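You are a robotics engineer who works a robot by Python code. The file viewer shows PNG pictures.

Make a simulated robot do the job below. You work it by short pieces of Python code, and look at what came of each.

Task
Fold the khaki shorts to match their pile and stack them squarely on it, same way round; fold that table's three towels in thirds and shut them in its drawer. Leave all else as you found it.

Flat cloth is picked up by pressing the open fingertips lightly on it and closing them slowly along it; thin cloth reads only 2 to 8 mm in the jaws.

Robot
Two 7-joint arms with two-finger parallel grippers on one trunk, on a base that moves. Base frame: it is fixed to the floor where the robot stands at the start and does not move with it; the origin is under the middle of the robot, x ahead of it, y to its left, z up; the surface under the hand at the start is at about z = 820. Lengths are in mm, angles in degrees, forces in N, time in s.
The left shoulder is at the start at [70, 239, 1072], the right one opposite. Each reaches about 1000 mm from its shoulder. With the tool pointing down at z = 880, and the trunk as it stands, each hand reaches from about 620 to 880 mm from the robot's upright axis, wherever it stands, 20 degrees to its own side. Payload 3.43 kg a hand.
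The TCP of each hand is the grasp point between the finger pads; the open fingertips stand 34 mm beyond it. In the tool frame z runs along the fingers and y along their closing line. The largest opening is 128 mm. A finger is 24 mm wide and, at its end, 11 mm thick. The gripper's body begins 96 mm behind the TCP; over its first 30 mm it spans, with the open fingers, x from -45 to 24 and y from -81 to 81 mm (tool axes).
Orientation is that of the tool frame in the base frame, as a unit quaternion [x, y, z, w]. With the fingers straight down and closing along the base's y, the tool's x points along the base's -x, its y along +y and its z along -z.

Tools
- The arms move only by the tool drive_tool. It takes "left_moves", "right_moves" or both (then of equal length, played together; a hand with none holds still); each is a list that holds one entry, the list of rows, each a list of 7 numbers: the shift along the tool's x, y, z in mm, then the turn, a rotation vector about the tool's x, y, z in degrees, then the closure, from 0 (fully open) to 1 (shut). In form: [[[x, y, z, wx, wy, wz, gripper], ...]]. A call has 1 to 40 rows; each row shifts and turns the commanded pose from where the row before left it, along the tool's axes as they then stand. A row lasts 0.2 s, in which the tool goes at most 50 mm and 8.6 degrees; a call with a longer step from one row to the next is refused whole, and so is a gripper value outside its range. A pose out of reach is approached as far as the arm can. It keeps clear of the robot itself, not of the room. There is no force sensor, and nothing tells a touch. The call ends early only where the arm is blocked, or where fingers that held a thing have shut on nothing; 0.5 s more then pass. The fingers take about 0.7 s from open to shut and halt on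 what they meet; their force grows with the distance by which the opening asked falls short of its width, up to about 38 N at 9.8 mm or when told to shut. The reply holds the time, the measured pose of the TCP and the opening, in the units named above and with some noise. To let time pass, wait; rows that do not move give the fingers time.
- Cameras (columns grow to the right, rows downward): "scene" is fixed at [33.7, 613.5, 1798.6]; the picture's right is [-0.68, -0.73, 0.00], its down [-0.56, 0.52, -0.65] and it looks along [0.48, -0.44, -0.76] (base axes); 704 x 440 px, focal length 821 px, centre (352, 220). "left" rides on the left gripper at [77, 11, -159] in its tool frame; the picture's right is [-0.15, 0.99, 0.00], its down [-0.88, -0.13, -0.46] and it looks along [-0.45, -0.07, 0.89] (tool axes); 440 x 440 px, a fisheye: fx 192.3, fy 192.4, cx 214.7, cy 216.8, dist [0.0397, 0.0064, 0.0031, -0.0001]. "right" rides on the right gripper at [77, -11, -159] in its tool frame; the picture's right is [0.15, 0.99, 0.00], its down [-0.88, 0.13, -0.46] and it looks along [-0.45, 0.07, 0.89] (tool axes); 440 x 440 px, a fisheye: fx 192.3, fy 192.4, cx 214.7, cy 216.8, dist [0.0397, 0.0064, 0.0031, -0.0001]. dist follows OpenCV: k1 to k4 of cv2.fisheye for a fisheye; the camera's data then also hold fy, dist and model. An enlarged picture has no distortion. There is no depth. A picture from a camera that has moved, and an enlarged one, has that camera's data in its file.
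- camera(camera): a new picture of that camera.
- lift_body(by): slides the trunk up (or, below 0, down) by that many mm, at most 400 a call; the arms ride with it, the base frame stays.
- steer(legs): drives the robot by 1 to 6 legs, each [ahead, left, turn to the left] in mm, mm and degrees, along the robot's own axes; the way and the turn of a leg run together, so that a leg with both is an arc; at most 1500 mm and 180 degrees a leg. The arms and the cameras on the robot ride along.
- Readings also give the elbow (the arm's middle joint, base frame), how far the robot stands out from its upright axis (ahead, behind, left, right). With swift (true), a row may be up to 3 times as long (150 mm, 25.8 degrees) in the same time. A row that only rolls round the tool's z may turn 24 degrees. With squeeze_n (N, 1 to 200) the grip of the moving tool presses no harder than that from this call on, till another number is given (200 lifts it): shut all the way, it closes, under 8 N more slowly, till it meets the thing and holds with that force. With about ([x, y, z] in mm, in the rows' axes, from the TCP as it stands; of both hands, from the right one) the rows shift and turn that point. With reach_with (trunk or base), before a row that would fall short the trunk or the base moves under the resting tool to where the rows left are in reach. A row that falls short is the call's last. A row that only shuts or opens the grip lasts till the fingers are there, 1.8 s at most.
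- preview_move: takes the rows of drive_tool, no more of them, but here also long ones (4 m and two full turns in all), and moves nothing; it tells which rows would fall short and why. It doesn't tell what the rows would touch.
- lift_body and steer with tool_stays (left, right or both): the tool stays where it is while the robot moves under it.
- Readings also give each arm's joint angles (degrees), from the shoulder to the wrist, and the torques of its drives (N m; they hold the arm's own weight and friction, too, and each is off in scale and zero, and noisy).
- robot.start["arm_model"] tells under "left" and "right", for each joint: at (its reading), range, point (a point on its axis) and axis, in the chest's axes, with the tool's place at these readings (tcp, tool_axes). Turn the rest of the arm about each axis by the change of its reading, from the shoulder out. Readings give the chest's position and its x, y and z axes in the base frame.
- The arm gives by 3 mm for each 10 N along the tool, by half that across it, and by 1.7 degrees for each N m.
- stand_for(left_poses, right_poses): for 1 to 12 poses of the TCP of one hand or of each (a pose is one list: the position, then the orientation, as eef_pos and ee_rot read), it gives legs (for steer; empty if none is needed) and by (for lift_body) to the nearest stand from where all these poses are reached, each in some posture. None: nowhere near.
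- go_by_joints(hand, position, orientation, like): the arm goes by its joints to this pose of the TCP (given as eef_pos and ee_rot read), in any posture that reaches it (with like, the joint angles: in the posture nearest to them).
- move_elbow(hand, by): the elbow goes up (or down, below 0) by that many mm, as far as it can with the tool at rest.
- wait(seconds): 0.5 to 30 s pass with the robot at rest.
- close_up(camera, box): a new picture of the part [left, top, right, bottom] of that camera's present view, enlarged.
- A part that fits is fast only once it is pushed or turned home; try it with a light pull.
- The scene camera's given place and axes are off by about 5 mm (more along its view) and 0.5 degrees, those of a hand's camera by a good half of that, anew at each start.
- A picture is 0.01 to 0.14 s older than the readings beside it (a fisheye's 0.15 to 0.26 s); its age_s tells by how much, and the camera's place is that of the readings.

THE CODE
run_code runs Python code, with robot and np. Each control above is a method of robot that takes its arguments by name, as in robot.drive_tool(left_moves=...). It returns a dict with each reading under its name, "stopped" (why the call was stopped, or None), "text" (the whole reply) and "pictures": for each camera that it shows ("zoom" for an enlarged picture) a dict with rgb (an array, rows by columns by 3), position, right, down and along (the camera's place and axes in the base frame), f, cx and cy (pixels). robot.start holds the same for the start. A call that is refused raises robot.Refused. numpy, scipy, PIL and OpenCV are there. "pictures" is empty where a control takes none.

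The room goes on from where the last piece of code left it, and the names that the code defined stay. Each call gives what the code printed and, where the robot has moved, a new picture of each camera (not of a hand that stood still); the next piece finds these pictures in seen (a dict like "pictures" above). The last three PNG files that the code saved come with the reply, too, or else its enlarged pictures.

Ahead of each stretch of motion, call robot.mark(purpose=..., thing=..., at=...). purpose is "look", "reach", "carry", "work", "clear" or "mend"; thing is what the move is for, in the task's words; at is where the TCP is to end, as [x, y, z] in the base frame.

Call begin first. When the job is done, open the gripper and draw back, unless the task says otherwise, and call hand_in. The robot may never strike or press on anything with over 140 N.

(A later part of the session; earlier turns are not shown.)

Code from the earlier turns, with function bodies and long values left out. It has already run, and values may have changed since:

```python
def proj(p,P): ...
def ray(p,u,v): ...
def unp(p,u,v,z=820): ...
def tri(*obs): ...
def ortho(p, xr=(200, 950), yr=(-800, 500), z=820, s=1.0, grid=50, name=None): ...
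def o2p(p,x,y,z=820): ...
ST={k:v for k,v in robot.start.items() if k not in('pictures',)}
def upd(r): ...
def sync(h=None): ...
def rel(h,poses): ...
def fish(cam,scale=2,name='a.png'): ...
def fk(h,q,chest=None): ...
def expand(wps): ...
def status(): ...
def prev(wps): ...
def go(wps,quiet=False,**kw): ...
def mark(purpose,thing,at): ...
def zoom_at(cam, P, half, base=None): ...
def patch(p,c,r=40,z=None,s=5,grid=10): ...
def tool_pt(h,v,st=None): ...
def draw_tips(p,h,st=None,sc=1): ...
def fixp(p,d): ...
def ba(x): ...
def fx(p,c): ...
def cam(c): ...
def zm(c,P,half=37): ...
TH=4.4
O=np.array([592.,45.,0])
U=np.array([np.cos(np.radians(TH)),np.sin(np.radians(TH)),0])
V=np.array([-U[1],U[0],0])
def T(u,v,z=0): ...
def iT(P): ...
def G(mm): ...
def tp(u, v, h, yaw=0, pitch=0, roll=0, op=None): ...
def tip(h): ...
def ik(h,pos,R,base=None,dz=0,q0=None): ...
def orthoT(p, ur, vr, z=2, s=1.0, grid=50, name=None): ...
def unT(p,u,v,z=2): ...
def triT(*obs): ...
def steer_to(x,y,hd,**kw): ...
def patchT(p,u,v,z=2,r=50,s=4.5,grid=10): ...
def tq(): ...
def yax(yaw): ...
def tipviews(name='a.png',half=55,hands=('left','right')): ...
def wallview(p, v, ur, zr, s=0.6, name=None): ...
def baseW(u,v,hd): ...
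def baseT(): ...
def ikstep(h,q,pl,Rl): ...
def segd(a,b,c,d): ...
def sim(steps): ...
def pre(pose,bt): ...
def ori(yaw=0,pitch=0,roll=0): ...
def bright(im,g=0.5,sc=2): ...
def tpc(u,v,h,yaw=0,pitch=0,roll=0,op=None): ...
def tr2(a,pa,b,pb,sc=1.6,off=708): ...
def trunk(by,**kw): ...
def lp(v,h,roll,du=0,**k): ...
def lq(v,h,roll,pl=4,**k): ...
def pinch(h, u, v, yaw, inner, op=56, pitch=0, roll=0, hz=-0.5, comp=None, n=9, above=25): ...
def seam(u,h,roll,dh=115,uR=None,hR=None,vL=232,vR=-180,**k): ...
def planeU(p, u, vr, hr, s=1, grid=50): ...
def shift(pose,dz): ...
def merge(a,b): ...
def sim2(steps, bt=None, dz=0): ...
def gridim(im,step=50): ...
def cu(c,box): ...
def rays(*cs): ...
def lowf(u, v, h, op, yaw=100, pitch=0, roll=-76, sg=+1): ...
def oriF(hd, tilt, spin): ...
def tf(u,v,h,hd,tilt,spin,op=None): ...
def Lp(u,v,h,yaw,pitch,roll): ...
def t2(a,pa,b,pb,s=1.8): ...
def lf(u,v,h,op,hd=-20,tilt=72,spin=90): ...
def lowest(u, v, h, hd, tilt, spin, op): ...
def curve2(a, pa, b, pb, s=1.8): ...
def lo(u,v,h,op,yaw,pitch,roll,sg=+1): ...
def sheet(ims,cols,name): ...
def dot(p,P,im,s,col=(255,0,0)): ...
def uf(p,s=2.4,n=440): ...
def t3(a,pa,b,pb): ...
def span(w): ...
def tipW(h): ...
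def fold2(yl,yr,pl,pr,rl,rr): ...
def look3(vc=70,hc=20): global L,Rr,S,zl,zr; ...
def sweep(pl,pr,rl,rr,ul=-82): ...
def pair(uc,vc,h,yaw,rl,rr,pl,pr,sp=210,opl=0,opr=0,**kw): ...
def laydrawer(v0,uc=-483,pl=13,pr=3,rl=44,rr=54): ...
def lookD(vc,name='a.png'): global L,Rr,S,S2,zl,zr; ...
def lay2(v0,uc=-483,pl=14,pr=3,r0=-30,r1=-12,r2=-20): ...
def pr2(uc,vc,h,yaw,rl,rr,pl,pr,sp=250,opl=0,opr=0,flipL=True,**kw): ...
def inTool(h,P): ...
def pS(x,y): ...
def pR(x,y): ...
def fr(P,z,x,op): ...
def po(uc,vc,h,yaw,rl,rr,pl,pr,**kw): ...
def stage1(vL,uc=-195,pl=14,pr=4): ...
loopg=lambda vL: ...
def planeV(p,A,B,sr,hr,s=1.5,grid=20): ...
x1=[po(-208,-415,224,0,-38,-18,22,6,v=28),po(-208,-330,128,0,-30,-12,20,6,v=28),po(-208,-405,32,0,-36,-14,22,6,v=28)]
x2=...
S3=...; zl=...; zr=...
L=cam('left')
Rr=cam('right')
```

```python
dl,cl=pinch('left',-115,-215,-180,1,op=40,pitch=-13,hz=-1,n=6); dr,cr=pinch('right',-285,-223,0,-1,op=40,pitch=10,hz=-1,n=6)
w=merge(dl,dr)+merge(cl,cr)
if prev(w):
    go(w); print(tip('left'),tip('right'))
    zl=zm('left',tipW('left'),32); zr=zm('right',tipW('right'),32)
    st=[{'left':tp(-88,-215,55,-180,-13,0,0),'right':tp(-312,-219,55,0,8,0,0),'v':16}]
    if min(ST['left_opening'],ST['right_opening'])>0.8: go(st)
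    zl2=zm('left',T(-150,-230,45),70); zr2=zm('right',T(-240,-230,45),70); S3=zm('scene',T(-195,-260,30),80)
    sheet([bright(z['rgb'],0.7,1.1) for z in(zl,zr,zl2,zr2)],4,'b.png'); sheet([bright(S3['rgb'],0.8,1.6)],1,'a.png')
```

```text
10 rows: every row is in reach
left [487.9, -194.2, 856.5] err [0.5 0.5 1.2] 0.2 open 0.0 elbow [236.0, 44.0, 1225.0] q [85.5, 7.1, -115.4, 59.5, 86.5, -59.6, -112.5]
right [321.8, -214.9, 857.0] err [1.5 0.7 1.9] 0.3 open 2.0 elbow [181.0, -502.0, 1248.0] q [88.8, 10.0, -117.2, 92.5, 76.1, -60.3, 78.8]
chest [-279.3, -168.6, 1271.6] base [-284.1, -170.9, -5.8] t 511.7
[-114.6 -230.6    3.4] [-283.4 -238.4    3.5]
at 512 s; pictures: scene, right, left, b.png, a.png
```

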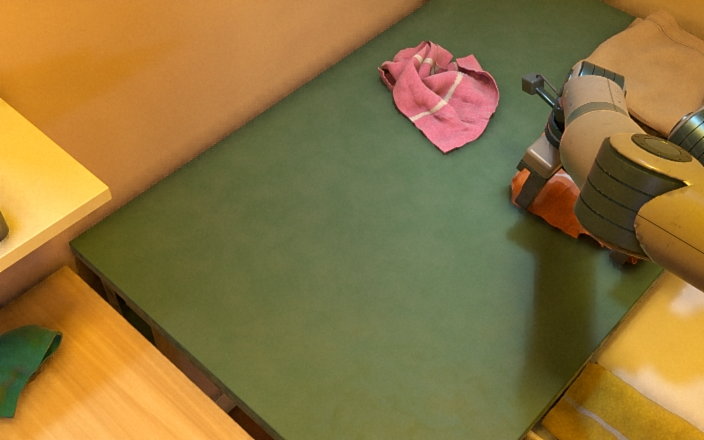

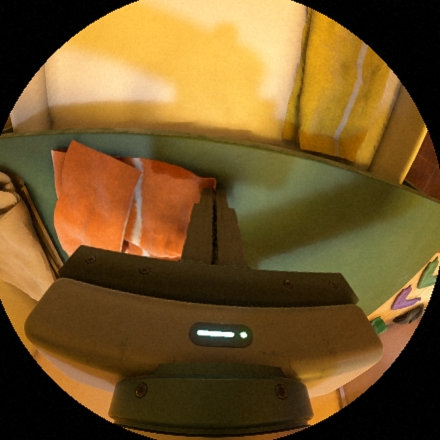

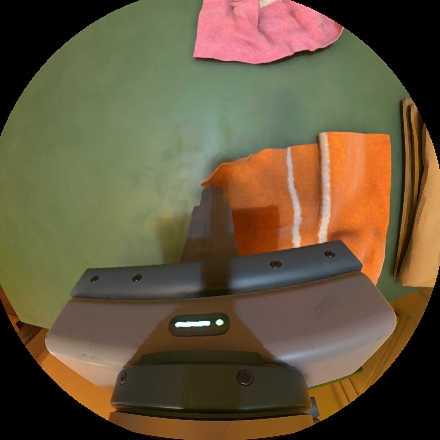

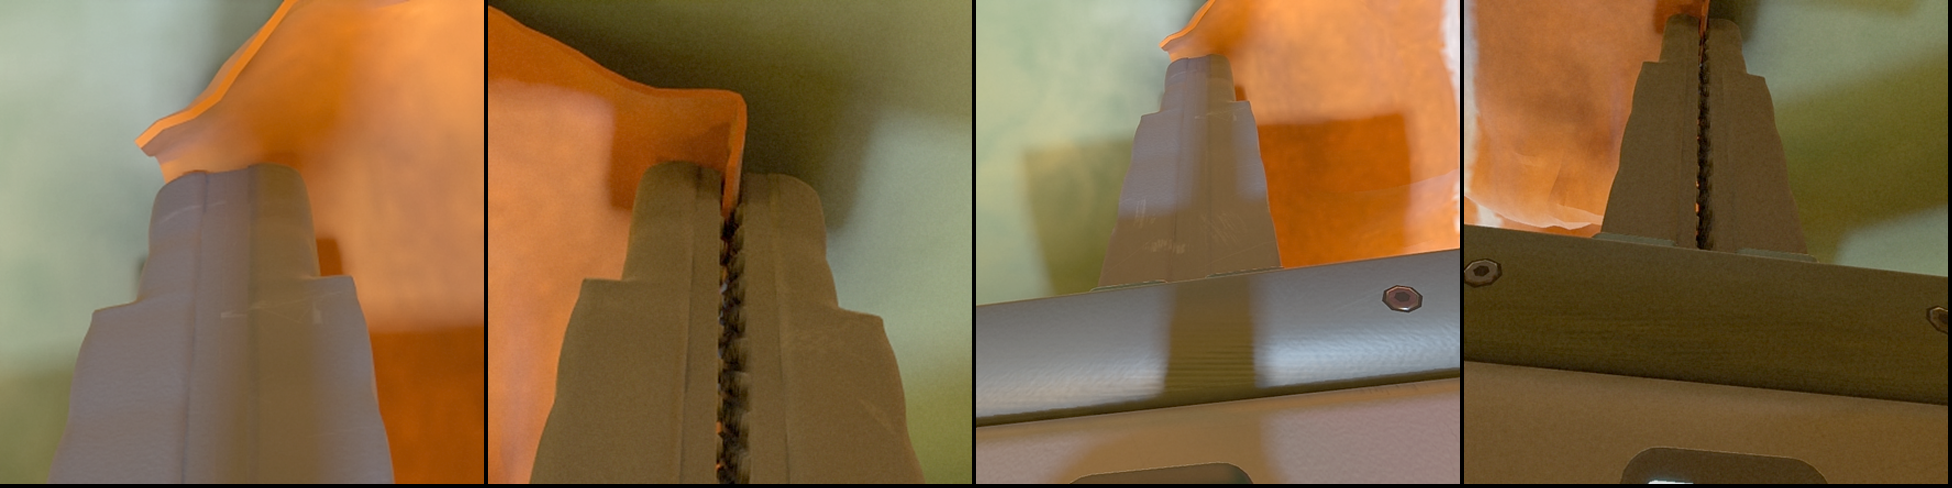

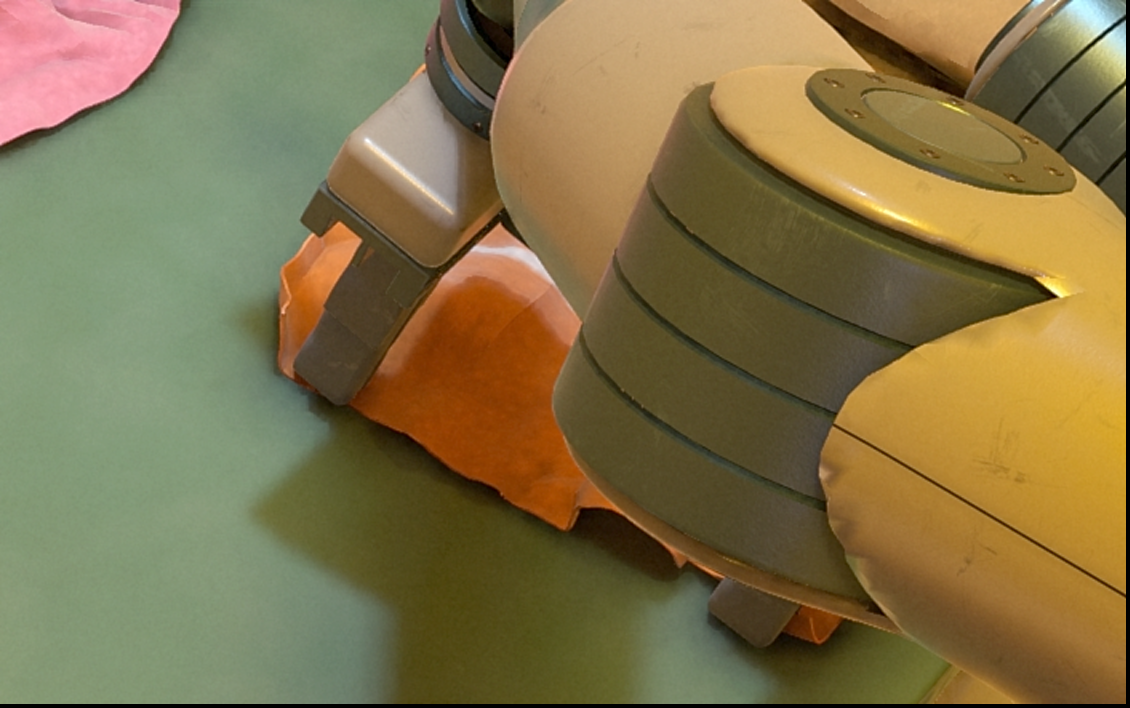

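```python
mark('mend','orange towel, far corner',tp(-117,-238,0,-180,-8,0,0)[0])
dl,cl=pinch('left',-117,-220,-180,1,op=48,pitch=-8,roll=1,hz=-2,n=8,above=14)
w=[{'left':tp(-116,-228,14,-180,-11,0,20),'v':14}]+dl+cl
if prev(w):
    go(w[:3]); zl0=zm('left',tipW('left'),32); go(w[3:])
    zl=zm('left',tipW('left'),32); sheet([bright(z['rgb'],0.7,1.8) for z in(zl0,zl)],2,'b.png')
```

```text
14 rows: every row is in reach
left [487.4, -183.7, 855.3] err [-0.1 -0.6  2. ] 0.4 open 48.1 elbow [235.0, 50.0, 1215.0] q [84.0, 8.1, -112.1, 55.7, 91.3, -62.4, -119.7]
right [321.8, -215.3, 857.0] err [1.5 0.3 1.9] 0.3 open 2.0 elbow [181.0, -502.0, 1248.0] q [88.8, 10.0, -117.2, 92.5, 76.1, -60.3, 78.9]
chest [-279.0, -168.9, 1271.6] base [-284.1, -171.0, -5.8] t 513.1
left [490.3, -202.9, 855.9] err [1.3 0.1 2.1] 0.1 open 2.0 elbow [233.0, 27.0, 1210.0] q [83.3, 5.1, -111.1, 51.5, 91.6, -63.6, -120.8]
right [321.8, -215.3, 857.0] err [1.5 0.3 1.9] 0.3 open 2.0 elbow [181.0, -502.0, 1248.0] q [88.8, 10.0, -117.2, 92.5, 76.1, -60.3, 78.9]
chest [-279.4, -168.7, 1271.6] base [-284.1, -170.9, -5.8] t 515.1
at 515 s; pictures: scene, left, b.png
```

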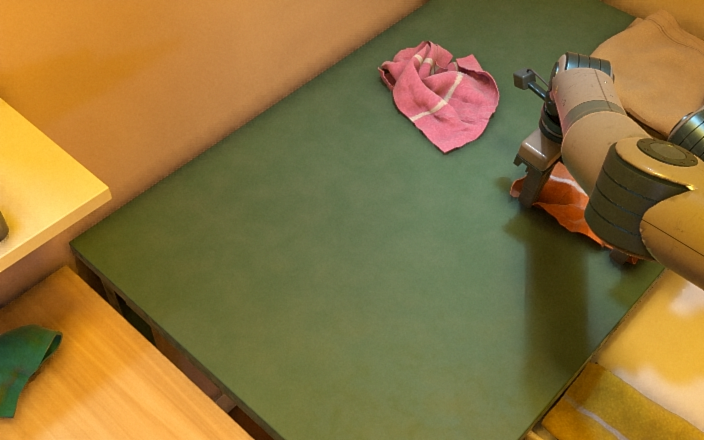

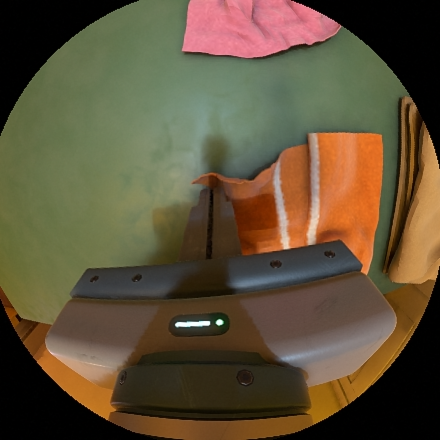

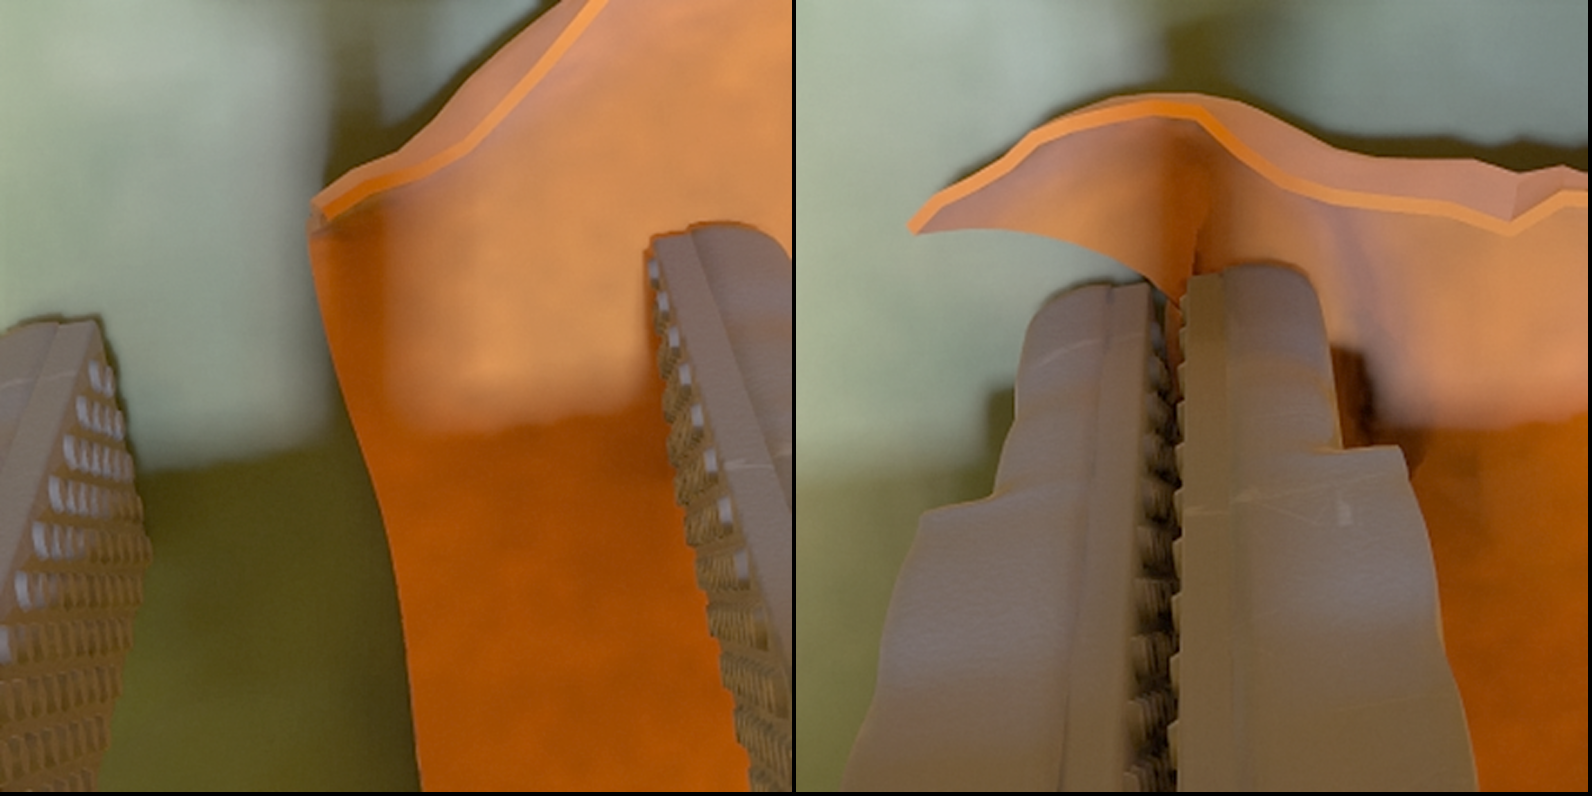

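```python
mark('work','orange towel, stretch the end',tp(-312,-219,70,0,8,0,0)[0])
st=[{'left':tp(-104,-228,35,-180,-10,0,0),'right':tp(-296,-228,35,0,8,0,0),'v':16},{'left':tp(-86,-205,85,-180,-10,0,0),'right':tp(-314,-205,85,0,8,0,0),'v':18}]
go(st)
S3=zm('scene',T(-195,-230,60),80); zr2=zm('right',T(-240,-230,60),70); zl2=zm('left',T(-150,-230,60),70)
sheet([bright(z['rgb'],0.7,1.8) for z in(zl2,zr2)],2,'b.png'); sheet([bright(S3['rgb'],0.8,1.6)],1,'a.png')
```

```text
left [513.7, -167.4, 940.1] err [-2.4 -1.  -0.5] 1.1 open 2.0 elbow [239.0, 60.0, 1265.0] q [90.2, 9.5, -109.9, 55.7, 93.8, -68.5, -122.8]
right [294.7, -185.1, 940.0] err [ 4.8 -1.3 -0.3] 1.0 open 2.0 elbow [182.0, -493.0, 1303.0] q [95.5, 8.9, -112.6, 99.3, 82.2, -66.3, 83.0]
chest [-278.3, -168.6, 1273.7] base [-284.1, -170.9, -5.8] t 517.2
at 517 s; pictures: scene, right, left, b.png, a.png
```

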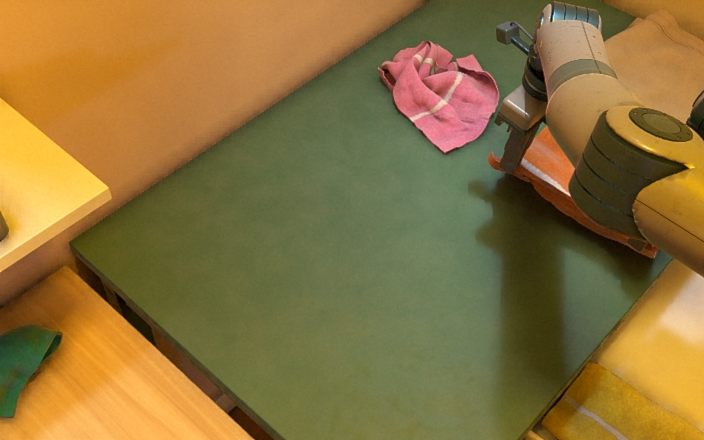

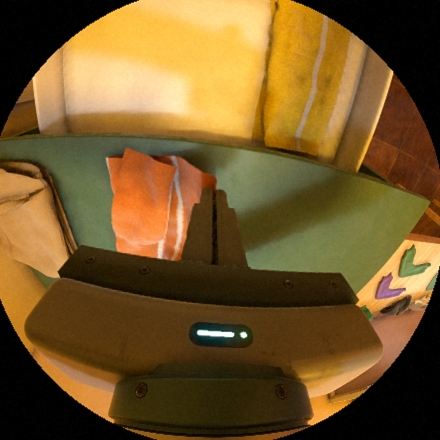

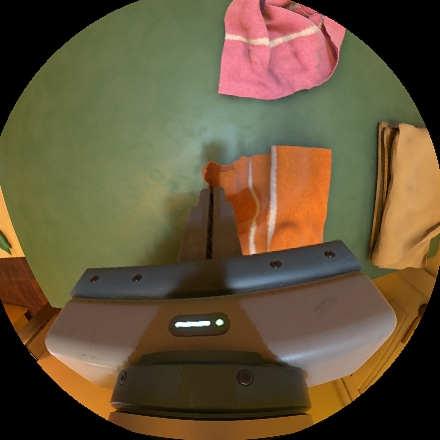

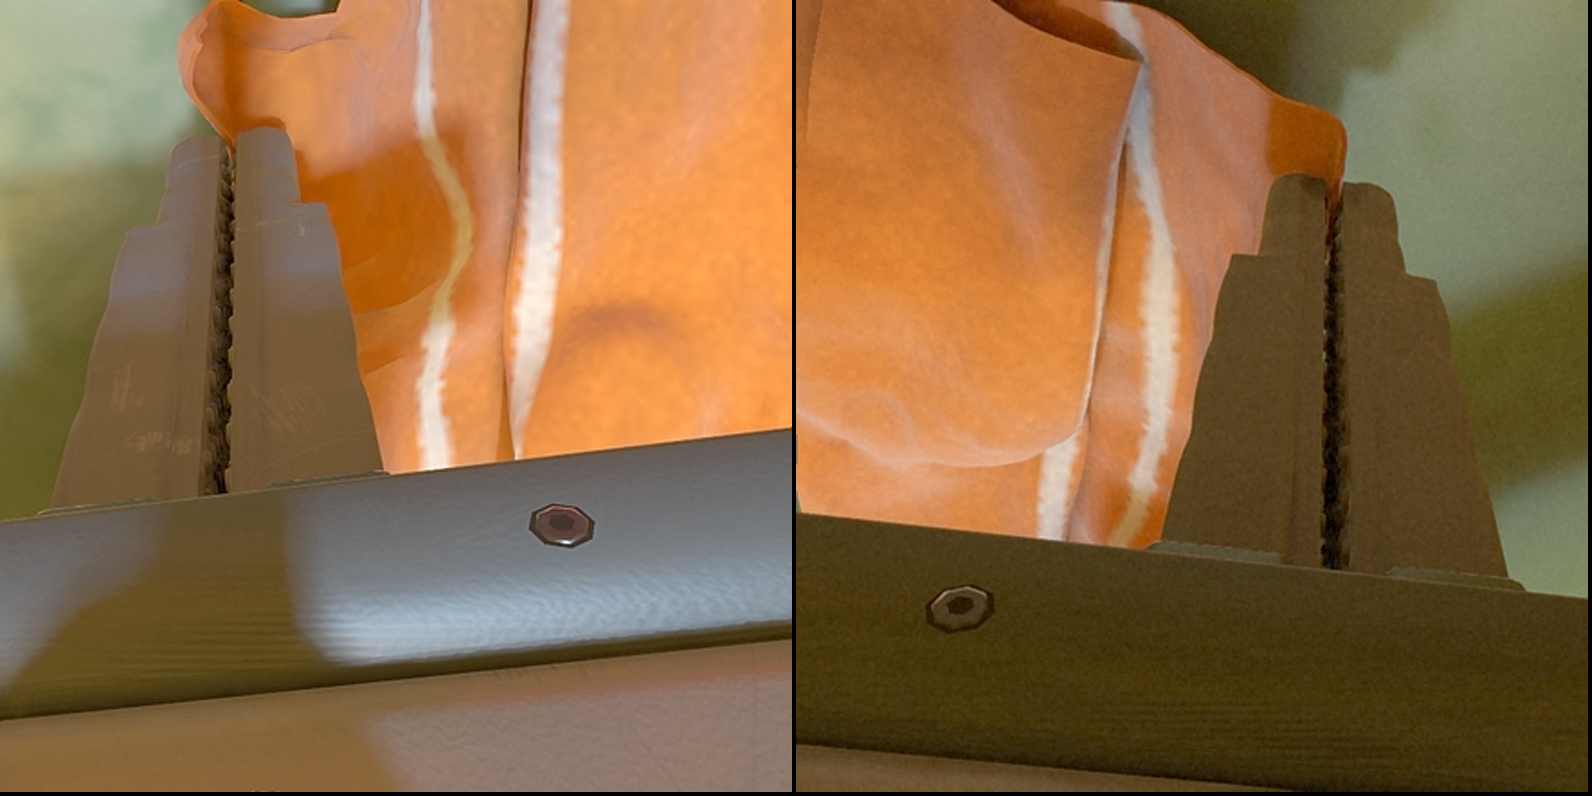

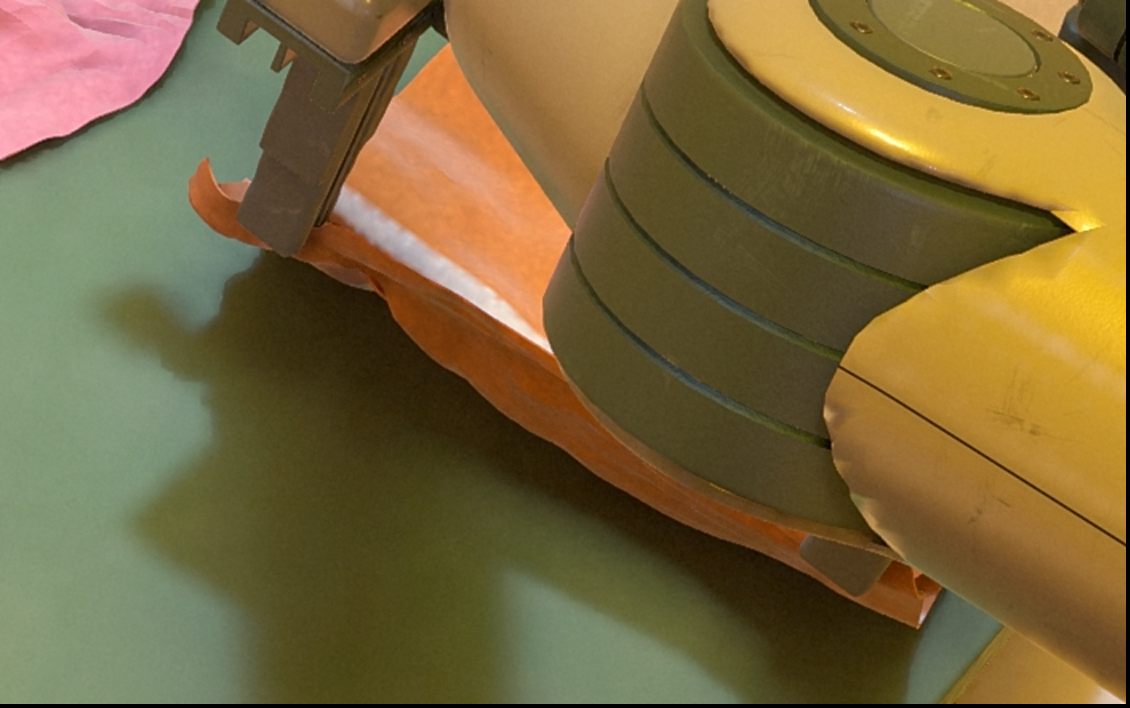

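```python
status()
```

```text
left [513.7, -167.4, 940.1] err [-2.4 -1.  -0.5] 1.1 open 2.0 elbow [239.0, 60.0, 1265.0] q [90.2, 9.5, -109.9, 55.7, 93.8, -68.5, -122.8]
right [294.7, -185.1, 940.0] err [ 4.8 -1.3 -0.3] 1.0 open 2.0 elbow [182.0, -493.0, 1303.0] q [95.5, 8.9, -112.6, 99.3, 82.2, -66.3, 83.0]
chest [-278.3, -168.6, 1273.7] base [-284.1, -170.9, -5.8] t 517.2
at 517 s; pictures: none, as the robot has not moved
```

```python
S=cam('scene'); L=cam('left'); Rr=cam('right')
from PIL import Image
Image.fromarray(S['rgb']).resize((1408,880),Image.LANCZOS).save('s.png')
sheet([bright(L['rgb'],0.8,2),bright(Rr['rgb'],0.8,2)],2,'b.png')
Z=zm('scene',T(-100,-330,20),140)
Image.fromarray(Z['rgb']).save('z.png')
print(Z['rgb'].shape, TH, O, U, V, baseT(), tip('left'), tip('right'))
```

```text
(440, 704, 3) 4.4 [592.  45.   0.] [0.99705275 0.07671903 0.        ] [-0.07671903  0.99705275  0.        ] (np.float64(-890.1), np.float64(-148.1), -10.2) [ -89.1 -205.9   86.5] [-308.8 -206.7   86.4]
at 517 s; pictures: s.png, b.png, z.png
```

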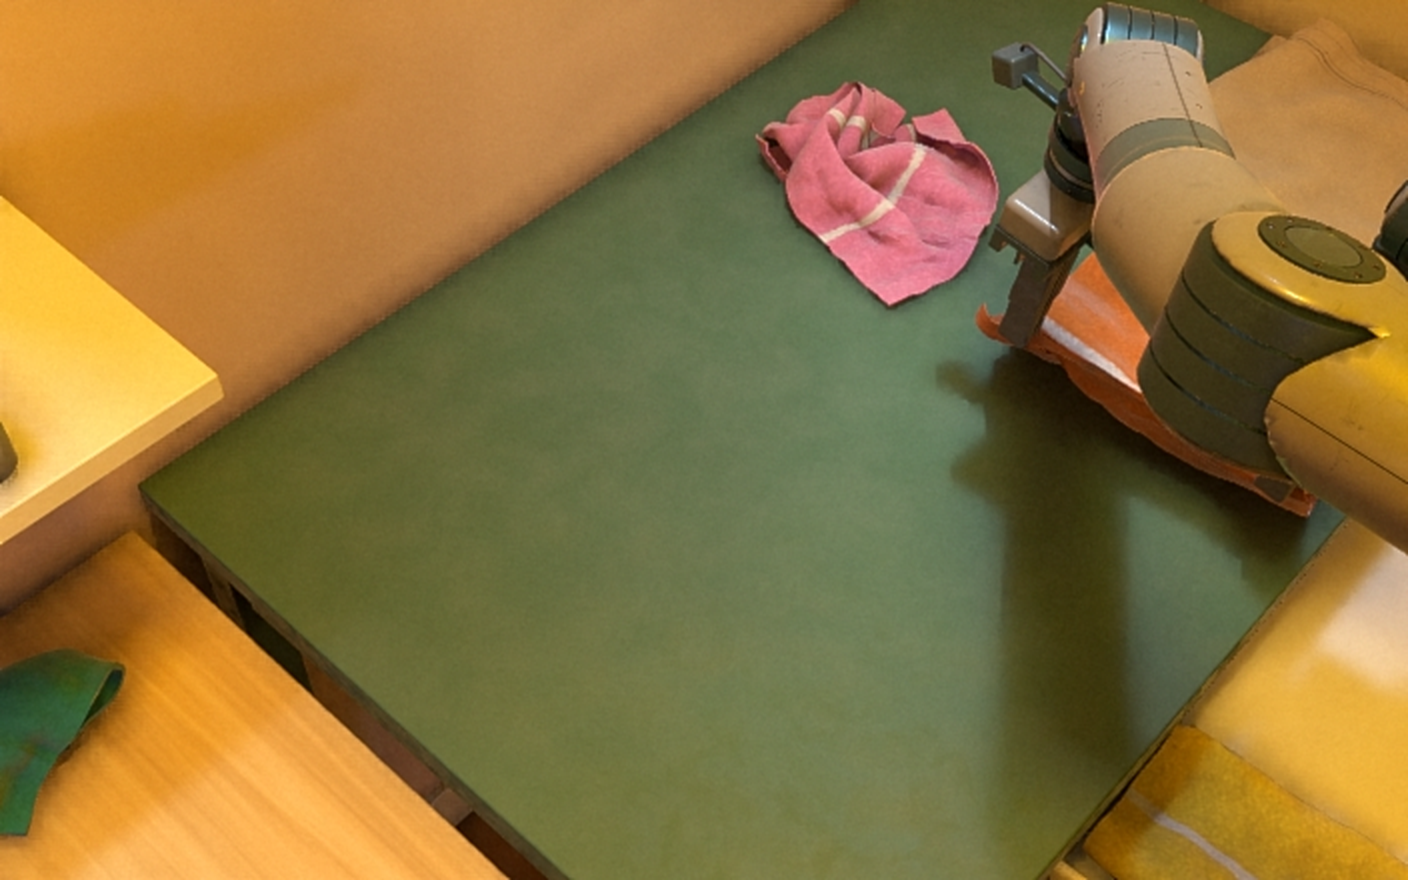

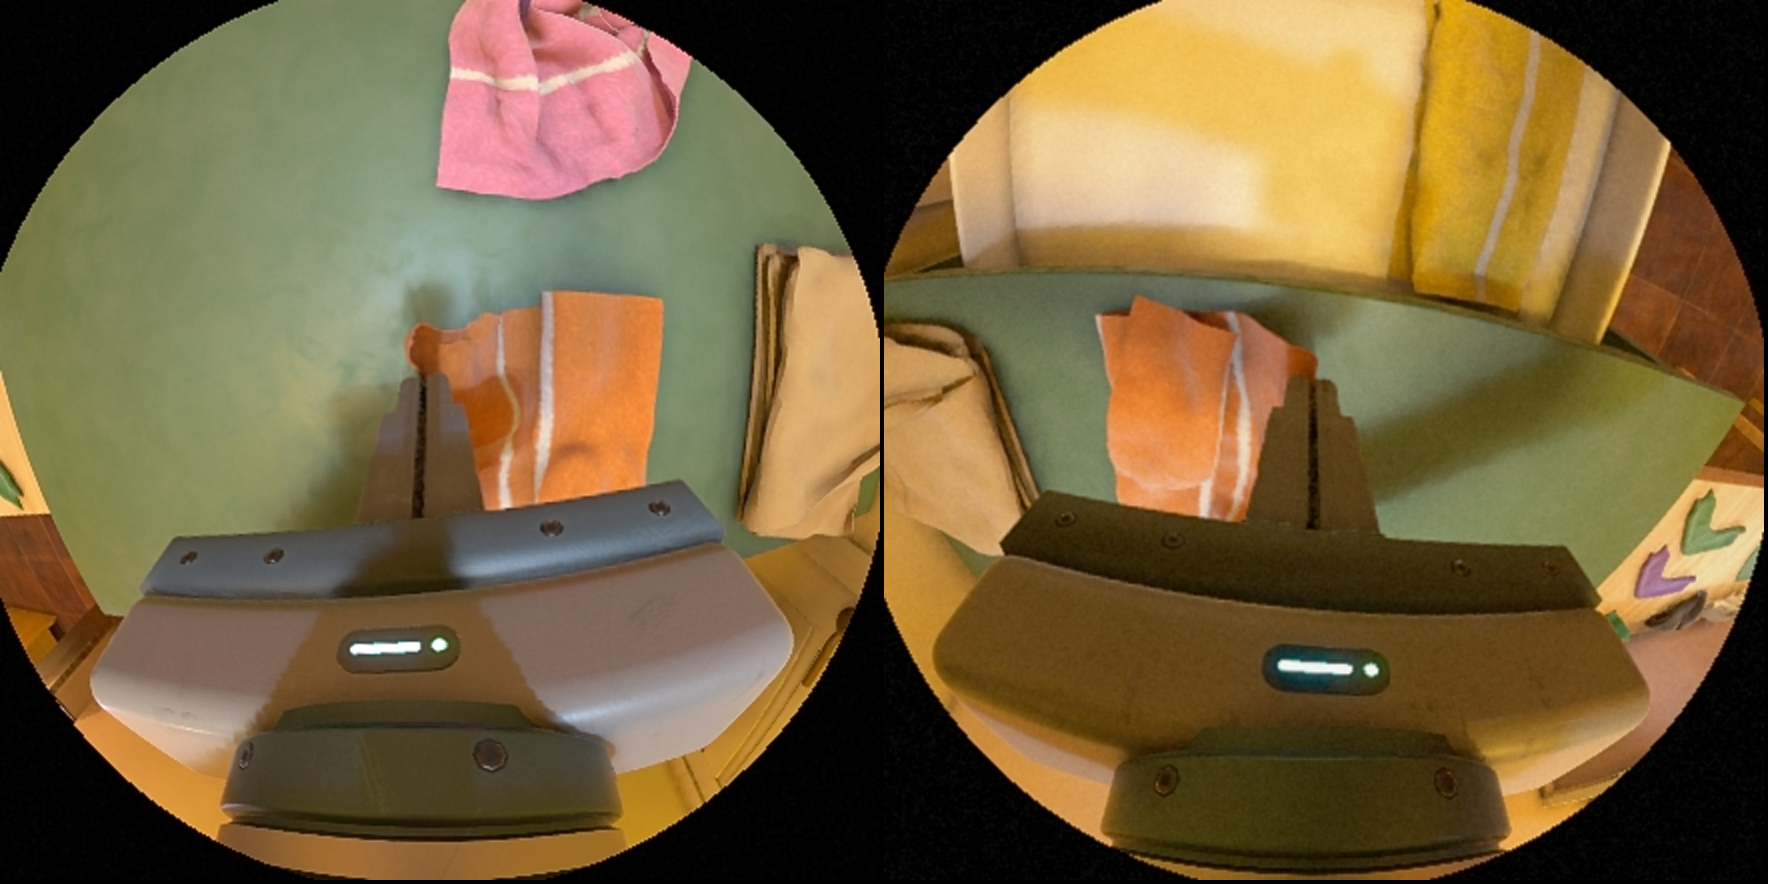

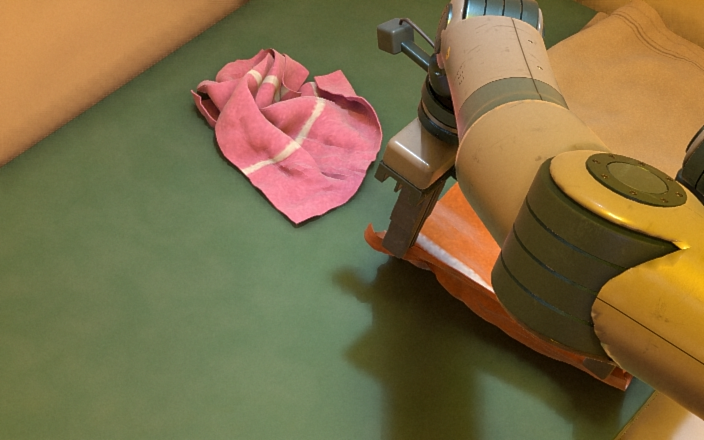

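```python
SP_=218
for uc in (-200,):
  for dv in (0,40):
    print('uc',uc,'dv',dv)
    w1=[po(uc,-165+dv/2,260,0,0,0,12,8),po(uc,-150+dv,455,0,0,0,15,8)]
    w2=[po(uc,-160+dv,446,0,-3,0,16,8),po(uc,-200+dv,412,0,-8,0,17,8),po(uc,-262+dv,396,0,-15,-3,19,8),po(uc,-305+dv,342,0,-18,-5,20,8),po(uc,-342+dv,296,0,-20,-5,20,8)]
    vL=-358+dv
    w3=[po(uc,vL+90,235,0,-8,0,16,8),po(uc,vL+190,125,0,0,0,12,8),po(uc,vL+250,50,0,0,0,10,8),po(uc,vL+280,15,0,0,5,10,8)]
    sim([('arms',w1+w2+w3)])
    print(span(w1+w2+w3))
```

```text
uc -200 dv 0
  gap 49 vmin -565 | l e0 q[105, 17, -107, 67, 98, -78, -122] el[-357, 99, 548] | r e0 q[109, 6, -101, 95, 100, -78, 77] el[-459, -480, 581]
  gap 20 vmin -541 | l e0 q[118, 15, -102, 56, 104, -91, -130] el[-390, 86, 641] | r e0 q[122, 3, -92, 80, 114, -92, 67] el[-497, -449, 675]
  gap 31 vmin -524 | l e0 q[117, 16, -102, 60, 103, -88, -128] el[-388, 98, 636] | r e0 q[121, 4, -92, 82, 113, -92, 68] el[-497, -460, 671]
  gap 41 vmin -566 | l e0 q[114, 16, -101, 63, 103, -81, -122] el[-379, 96, 617] | r e0 q[119, 10, -94, 89, 111, -89, 68] el[-497, -502, 654]
  gap 54 vmin -609 | l e0 q[112, 14, -99, 65, 101, -74, -117] el[-372, 78, 602] | r e0 q[118, 16, -96, 94, 109, -90, 66] el[-508, -545, 647]
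  gap 58 vmin -642 | l e0 q[107, 12, -101, 66, 98, -66, -111] el[-363, 60, 572] | r e0 q[115, 20, -100, 99, 104, -87, 66] el[-510, -578, 620]
  gap 60 vmin -674 | l e0 q[103, 9, -102, 65, 95, -62, -109] el[-357, 35, 544] | r e0 q[112, 25, -102, 103, 99, -84, 66] el[-516, -610, 594]
  gap 62 vmin -663 | l e0 q[102, 10, -106, 64, 96, -68, -115] el[-353, 48, 528] | r e0 q[106, 19, -103, 103, 95, -77, 73] el[-483, -573, 557]
  gap 53 vmin -616 | l e0 q[95, 16, -112, 67, 92, -68, -118] el[-346, 91, 479] | r e0 q[97, 5, -107, 96, 87, -72, 82] el[-440, -479, 490]
  gap 55 vmin -522 | l e0 q[90, 21, -114, 67, 91, -63, -122] el[-348, 129, 437] | r e0 q[90, -4, -111, 87, 82, -68, 84] el[-430, -414, 436]
  gap 62 vmin -475 | l e0 q[87, 24, -115, 67, 89, -60, -123] el[-352, 146, 418] | r e0 q[85, -5, -111, 84, 79, -63, 84] el[-432, -406, 403]
[225, 223, 220, 218, 218, 218, 218, 218, 218, 218, 218, 218, 218, 218, 218, 218, 218, 218, 218, 218, 218, 218, 218, 218, 218, 218, 218, 218, 218, 218]
uc -200 dv 40
  gap 48 vmin -563 | l e0 q[105, 20, -107, 69, 98, -78, -122] el[-358, 118, 550] | r e0 q[108, 3, -101, 93, 100, -78, 78] el[-455, -461, 580]
  gap 19 vmin -519 | l e0 q[118, 20, -103, 60, 103, -91, -131] el[-393, 124, 642] | r e0 q[121, -2, -91, 75, 114, -93, 68] el[-492, -411, 673]
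  gap 29 vmin -487 | l e0 q[118, 21, -102, 64, 103, -88, -128] el[-392, 134, 636] | r e0 q[121, -1, -91, 78, 113, -92, 69] el[-491, -422, 669]
  gap 40 vmin -531 | l e0 q[115, 21, -101, 68, 102, -81, -123] el[-383, 133, 617] | r e0 q[118, 5, -93, 85, 111, -89, 70] el[-488, -466, 654]
  gap 53 vmin -575 | l e0 q[112, 19, -100, 69, 101, -73, -117] el[-375, 116, 603] | r e0 q[118, 11, -95, 91, 109, -90, 68] el[-496, -511, 648]
  gap 58 vmin -610 | l e0 q[108, 17, -101, 71, 97, -66, -112] el[-364, 99, 574] | r e0 q[115, 15, -99, 97, 104, -87, 69] el[-496, -545, 623]
  gap 60 vmin -643 | l e0 q[104, 14, -102, 70, 95, -61, -109] el[-356, 76, 547] | r e0 q[112, 20, -101, 102, 100, -84, 69] el[-500, -578, 597]
  gap 62 vmin -630 | l e0 q[102, 16, -107, 70, 95, -68, -115] el[-353, 87, 532] | r e0 q[106, 14, -102, 101, 96, -77, 76] el[-469, -539, 558]
  gap 52 vmin -580 | l e0 q[96, 21, -112, 71, 92, -67, -119] el[-349, 128, 483] | r e0 q[96, 0, -107, 92, 88, -72, 83] el[-434, -441, 489]
  gap 53 vmin -484 | l e0 q[90, 26, -114, 70, 90, -62, -123] el[-353, 162, 440] | r e0 q[89, -9, -110, 82, 84, -69, 84] el[-430, -375, 434]
  gap 59 vmin -460 | l e0 q[88, 28, -115, 70, 89, -59, -125] el[-358, 178, 421] | r e0 q[85, -10, -111, 79, 81, -63, 84] el[-433, -366, 401]
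[226, 224, 222, 220, 218, 218, 218, 218, 218, 218, 218, 218, 218, 218, 218, 218, 218, 218, 218, 218, 218, 218, 218, 218, 218, 218, 218, 218, 218, 218, 218]
at 517 s; pictures: none, as the robot has not moved
```

```python
uc=-200
w1=[po(uc,-150,260,0,0,0,12,8),po(uc,-100,455,0,0,0,14,8)]
if prev(w1):
    mark('work','orange towel',w1[-1]['right'][0]); go(w1)
    upd(robot.wait(seconds=0.6))
    S=cam('scene'); L=cam('left'); Rr=cam('right')
    Z=zm('scene',T(-200,-100,230),215)
    Image.fromarray(Z['rgb']).resize((1408,880),Image.LANCZOS).save('z.png')
    sheet([bright(L['rgb'],0.8,2),bright(Rr['rgb'],0.8,2)],2,'b.png')
```

```text
10 rows: every row is in reach
left [500.6, -59.6, 1311.0] err [-0.1  2.7  0.1] 0.8 open 2.0 elbow [183.0, 143.0, 1466.0] q [119.2, 20.1, -104.1, 59.3, 105.4, -91.7, -132.8]
right [288.8, -78.4, 1308.6] err [ 1.9  0.4 -1.7] 0.4 open 2.0 elbow [126.0, -393.0, 1497.0] q [122.1, -3.4, -91.5, 74.6, 114.0, -92.3, 68.6]
chest [-279.2, -167.5, 1271.4] base [-284.1, -170.9, -5.8] t 519.9
at 521 s; pictures: scene, right, left, z.png, b.png
```

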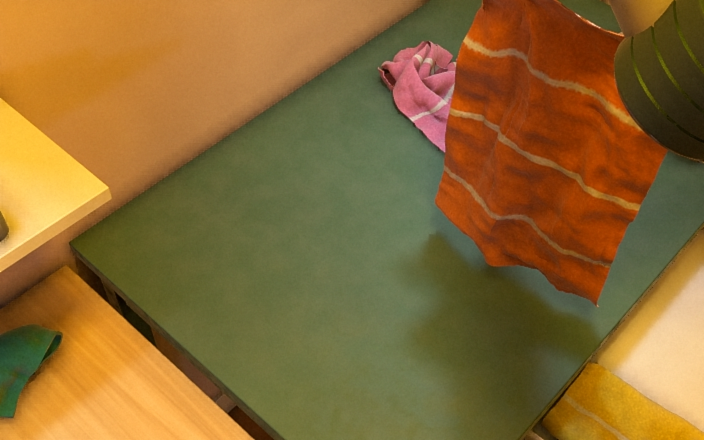

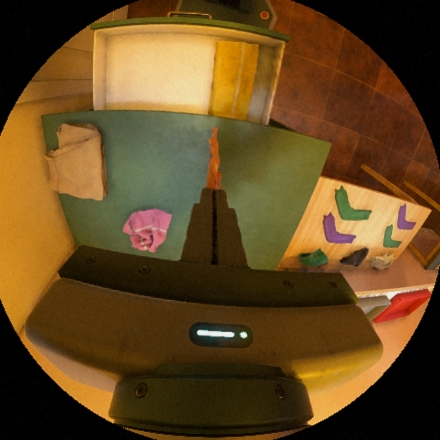

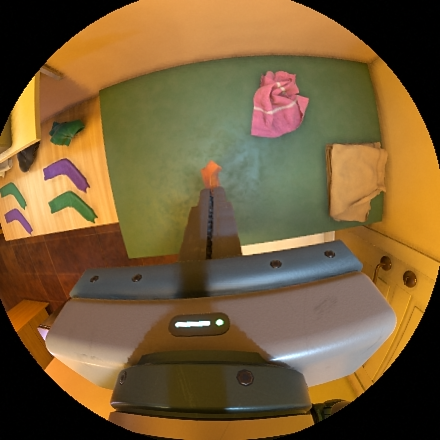

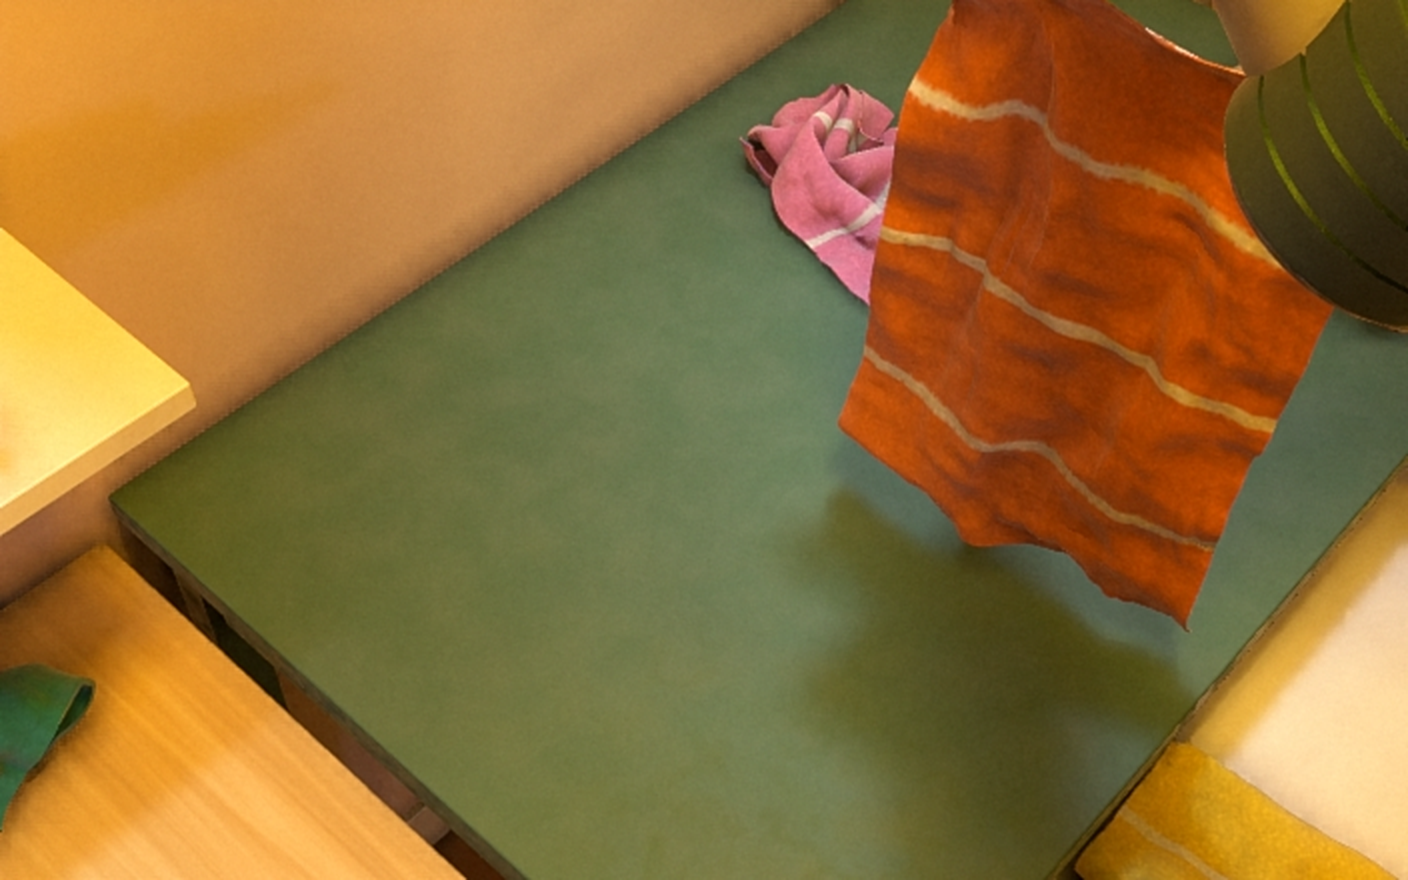

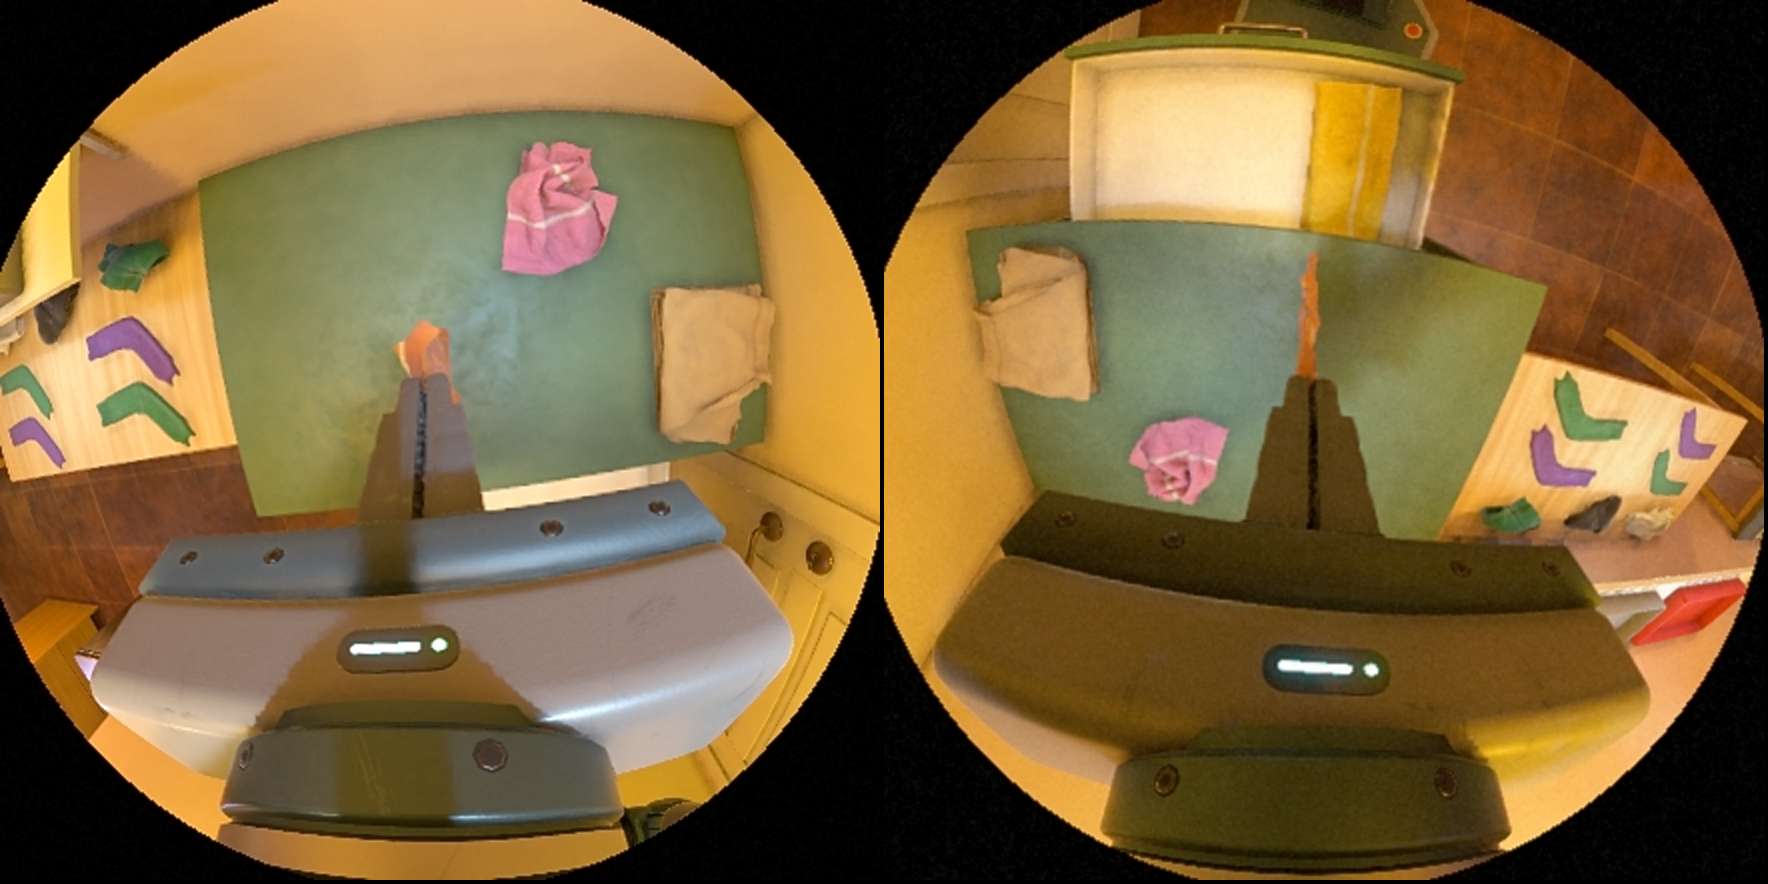

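```python
def onV(p,px,py,v):
    a=unT(p,px,py,0); b=unT(p,px,py,300); f=(v-a[1])/(b[1]-a[1]); return (a+(b-a)*f).round(0)
for nm,pp in (('near',(1188,630)),('mid',(968,546)),('far',(840,425))):
    print(nm,[onV(Z,pp[0]/2,pp[1]/2,v) for v in(-85,-100,-115)])
zl=zm('left',T(-80,-100,100),40); zr=zm('right',T(-320,-100,50),40)
sheet([bright(zl['rgb'],0.7,2),bright(zr['rgb'],0.7,2)],2,'b.png')
```

```text
near [array([-323.,  -85.,   67.]), array([-319., -100.,   48.]), array([-315., -115.,   28.])]
mid [array([-153.,  -85.,    7.]), array([-146., -100.,  -14.]), array([-138., -115.,  -35.])]
far [array([-29., -85.,  45.]), array([ -19., -100.,   25.]), array([  -8., -115.,    4.])]
at 524 s; pictures: b.png
```

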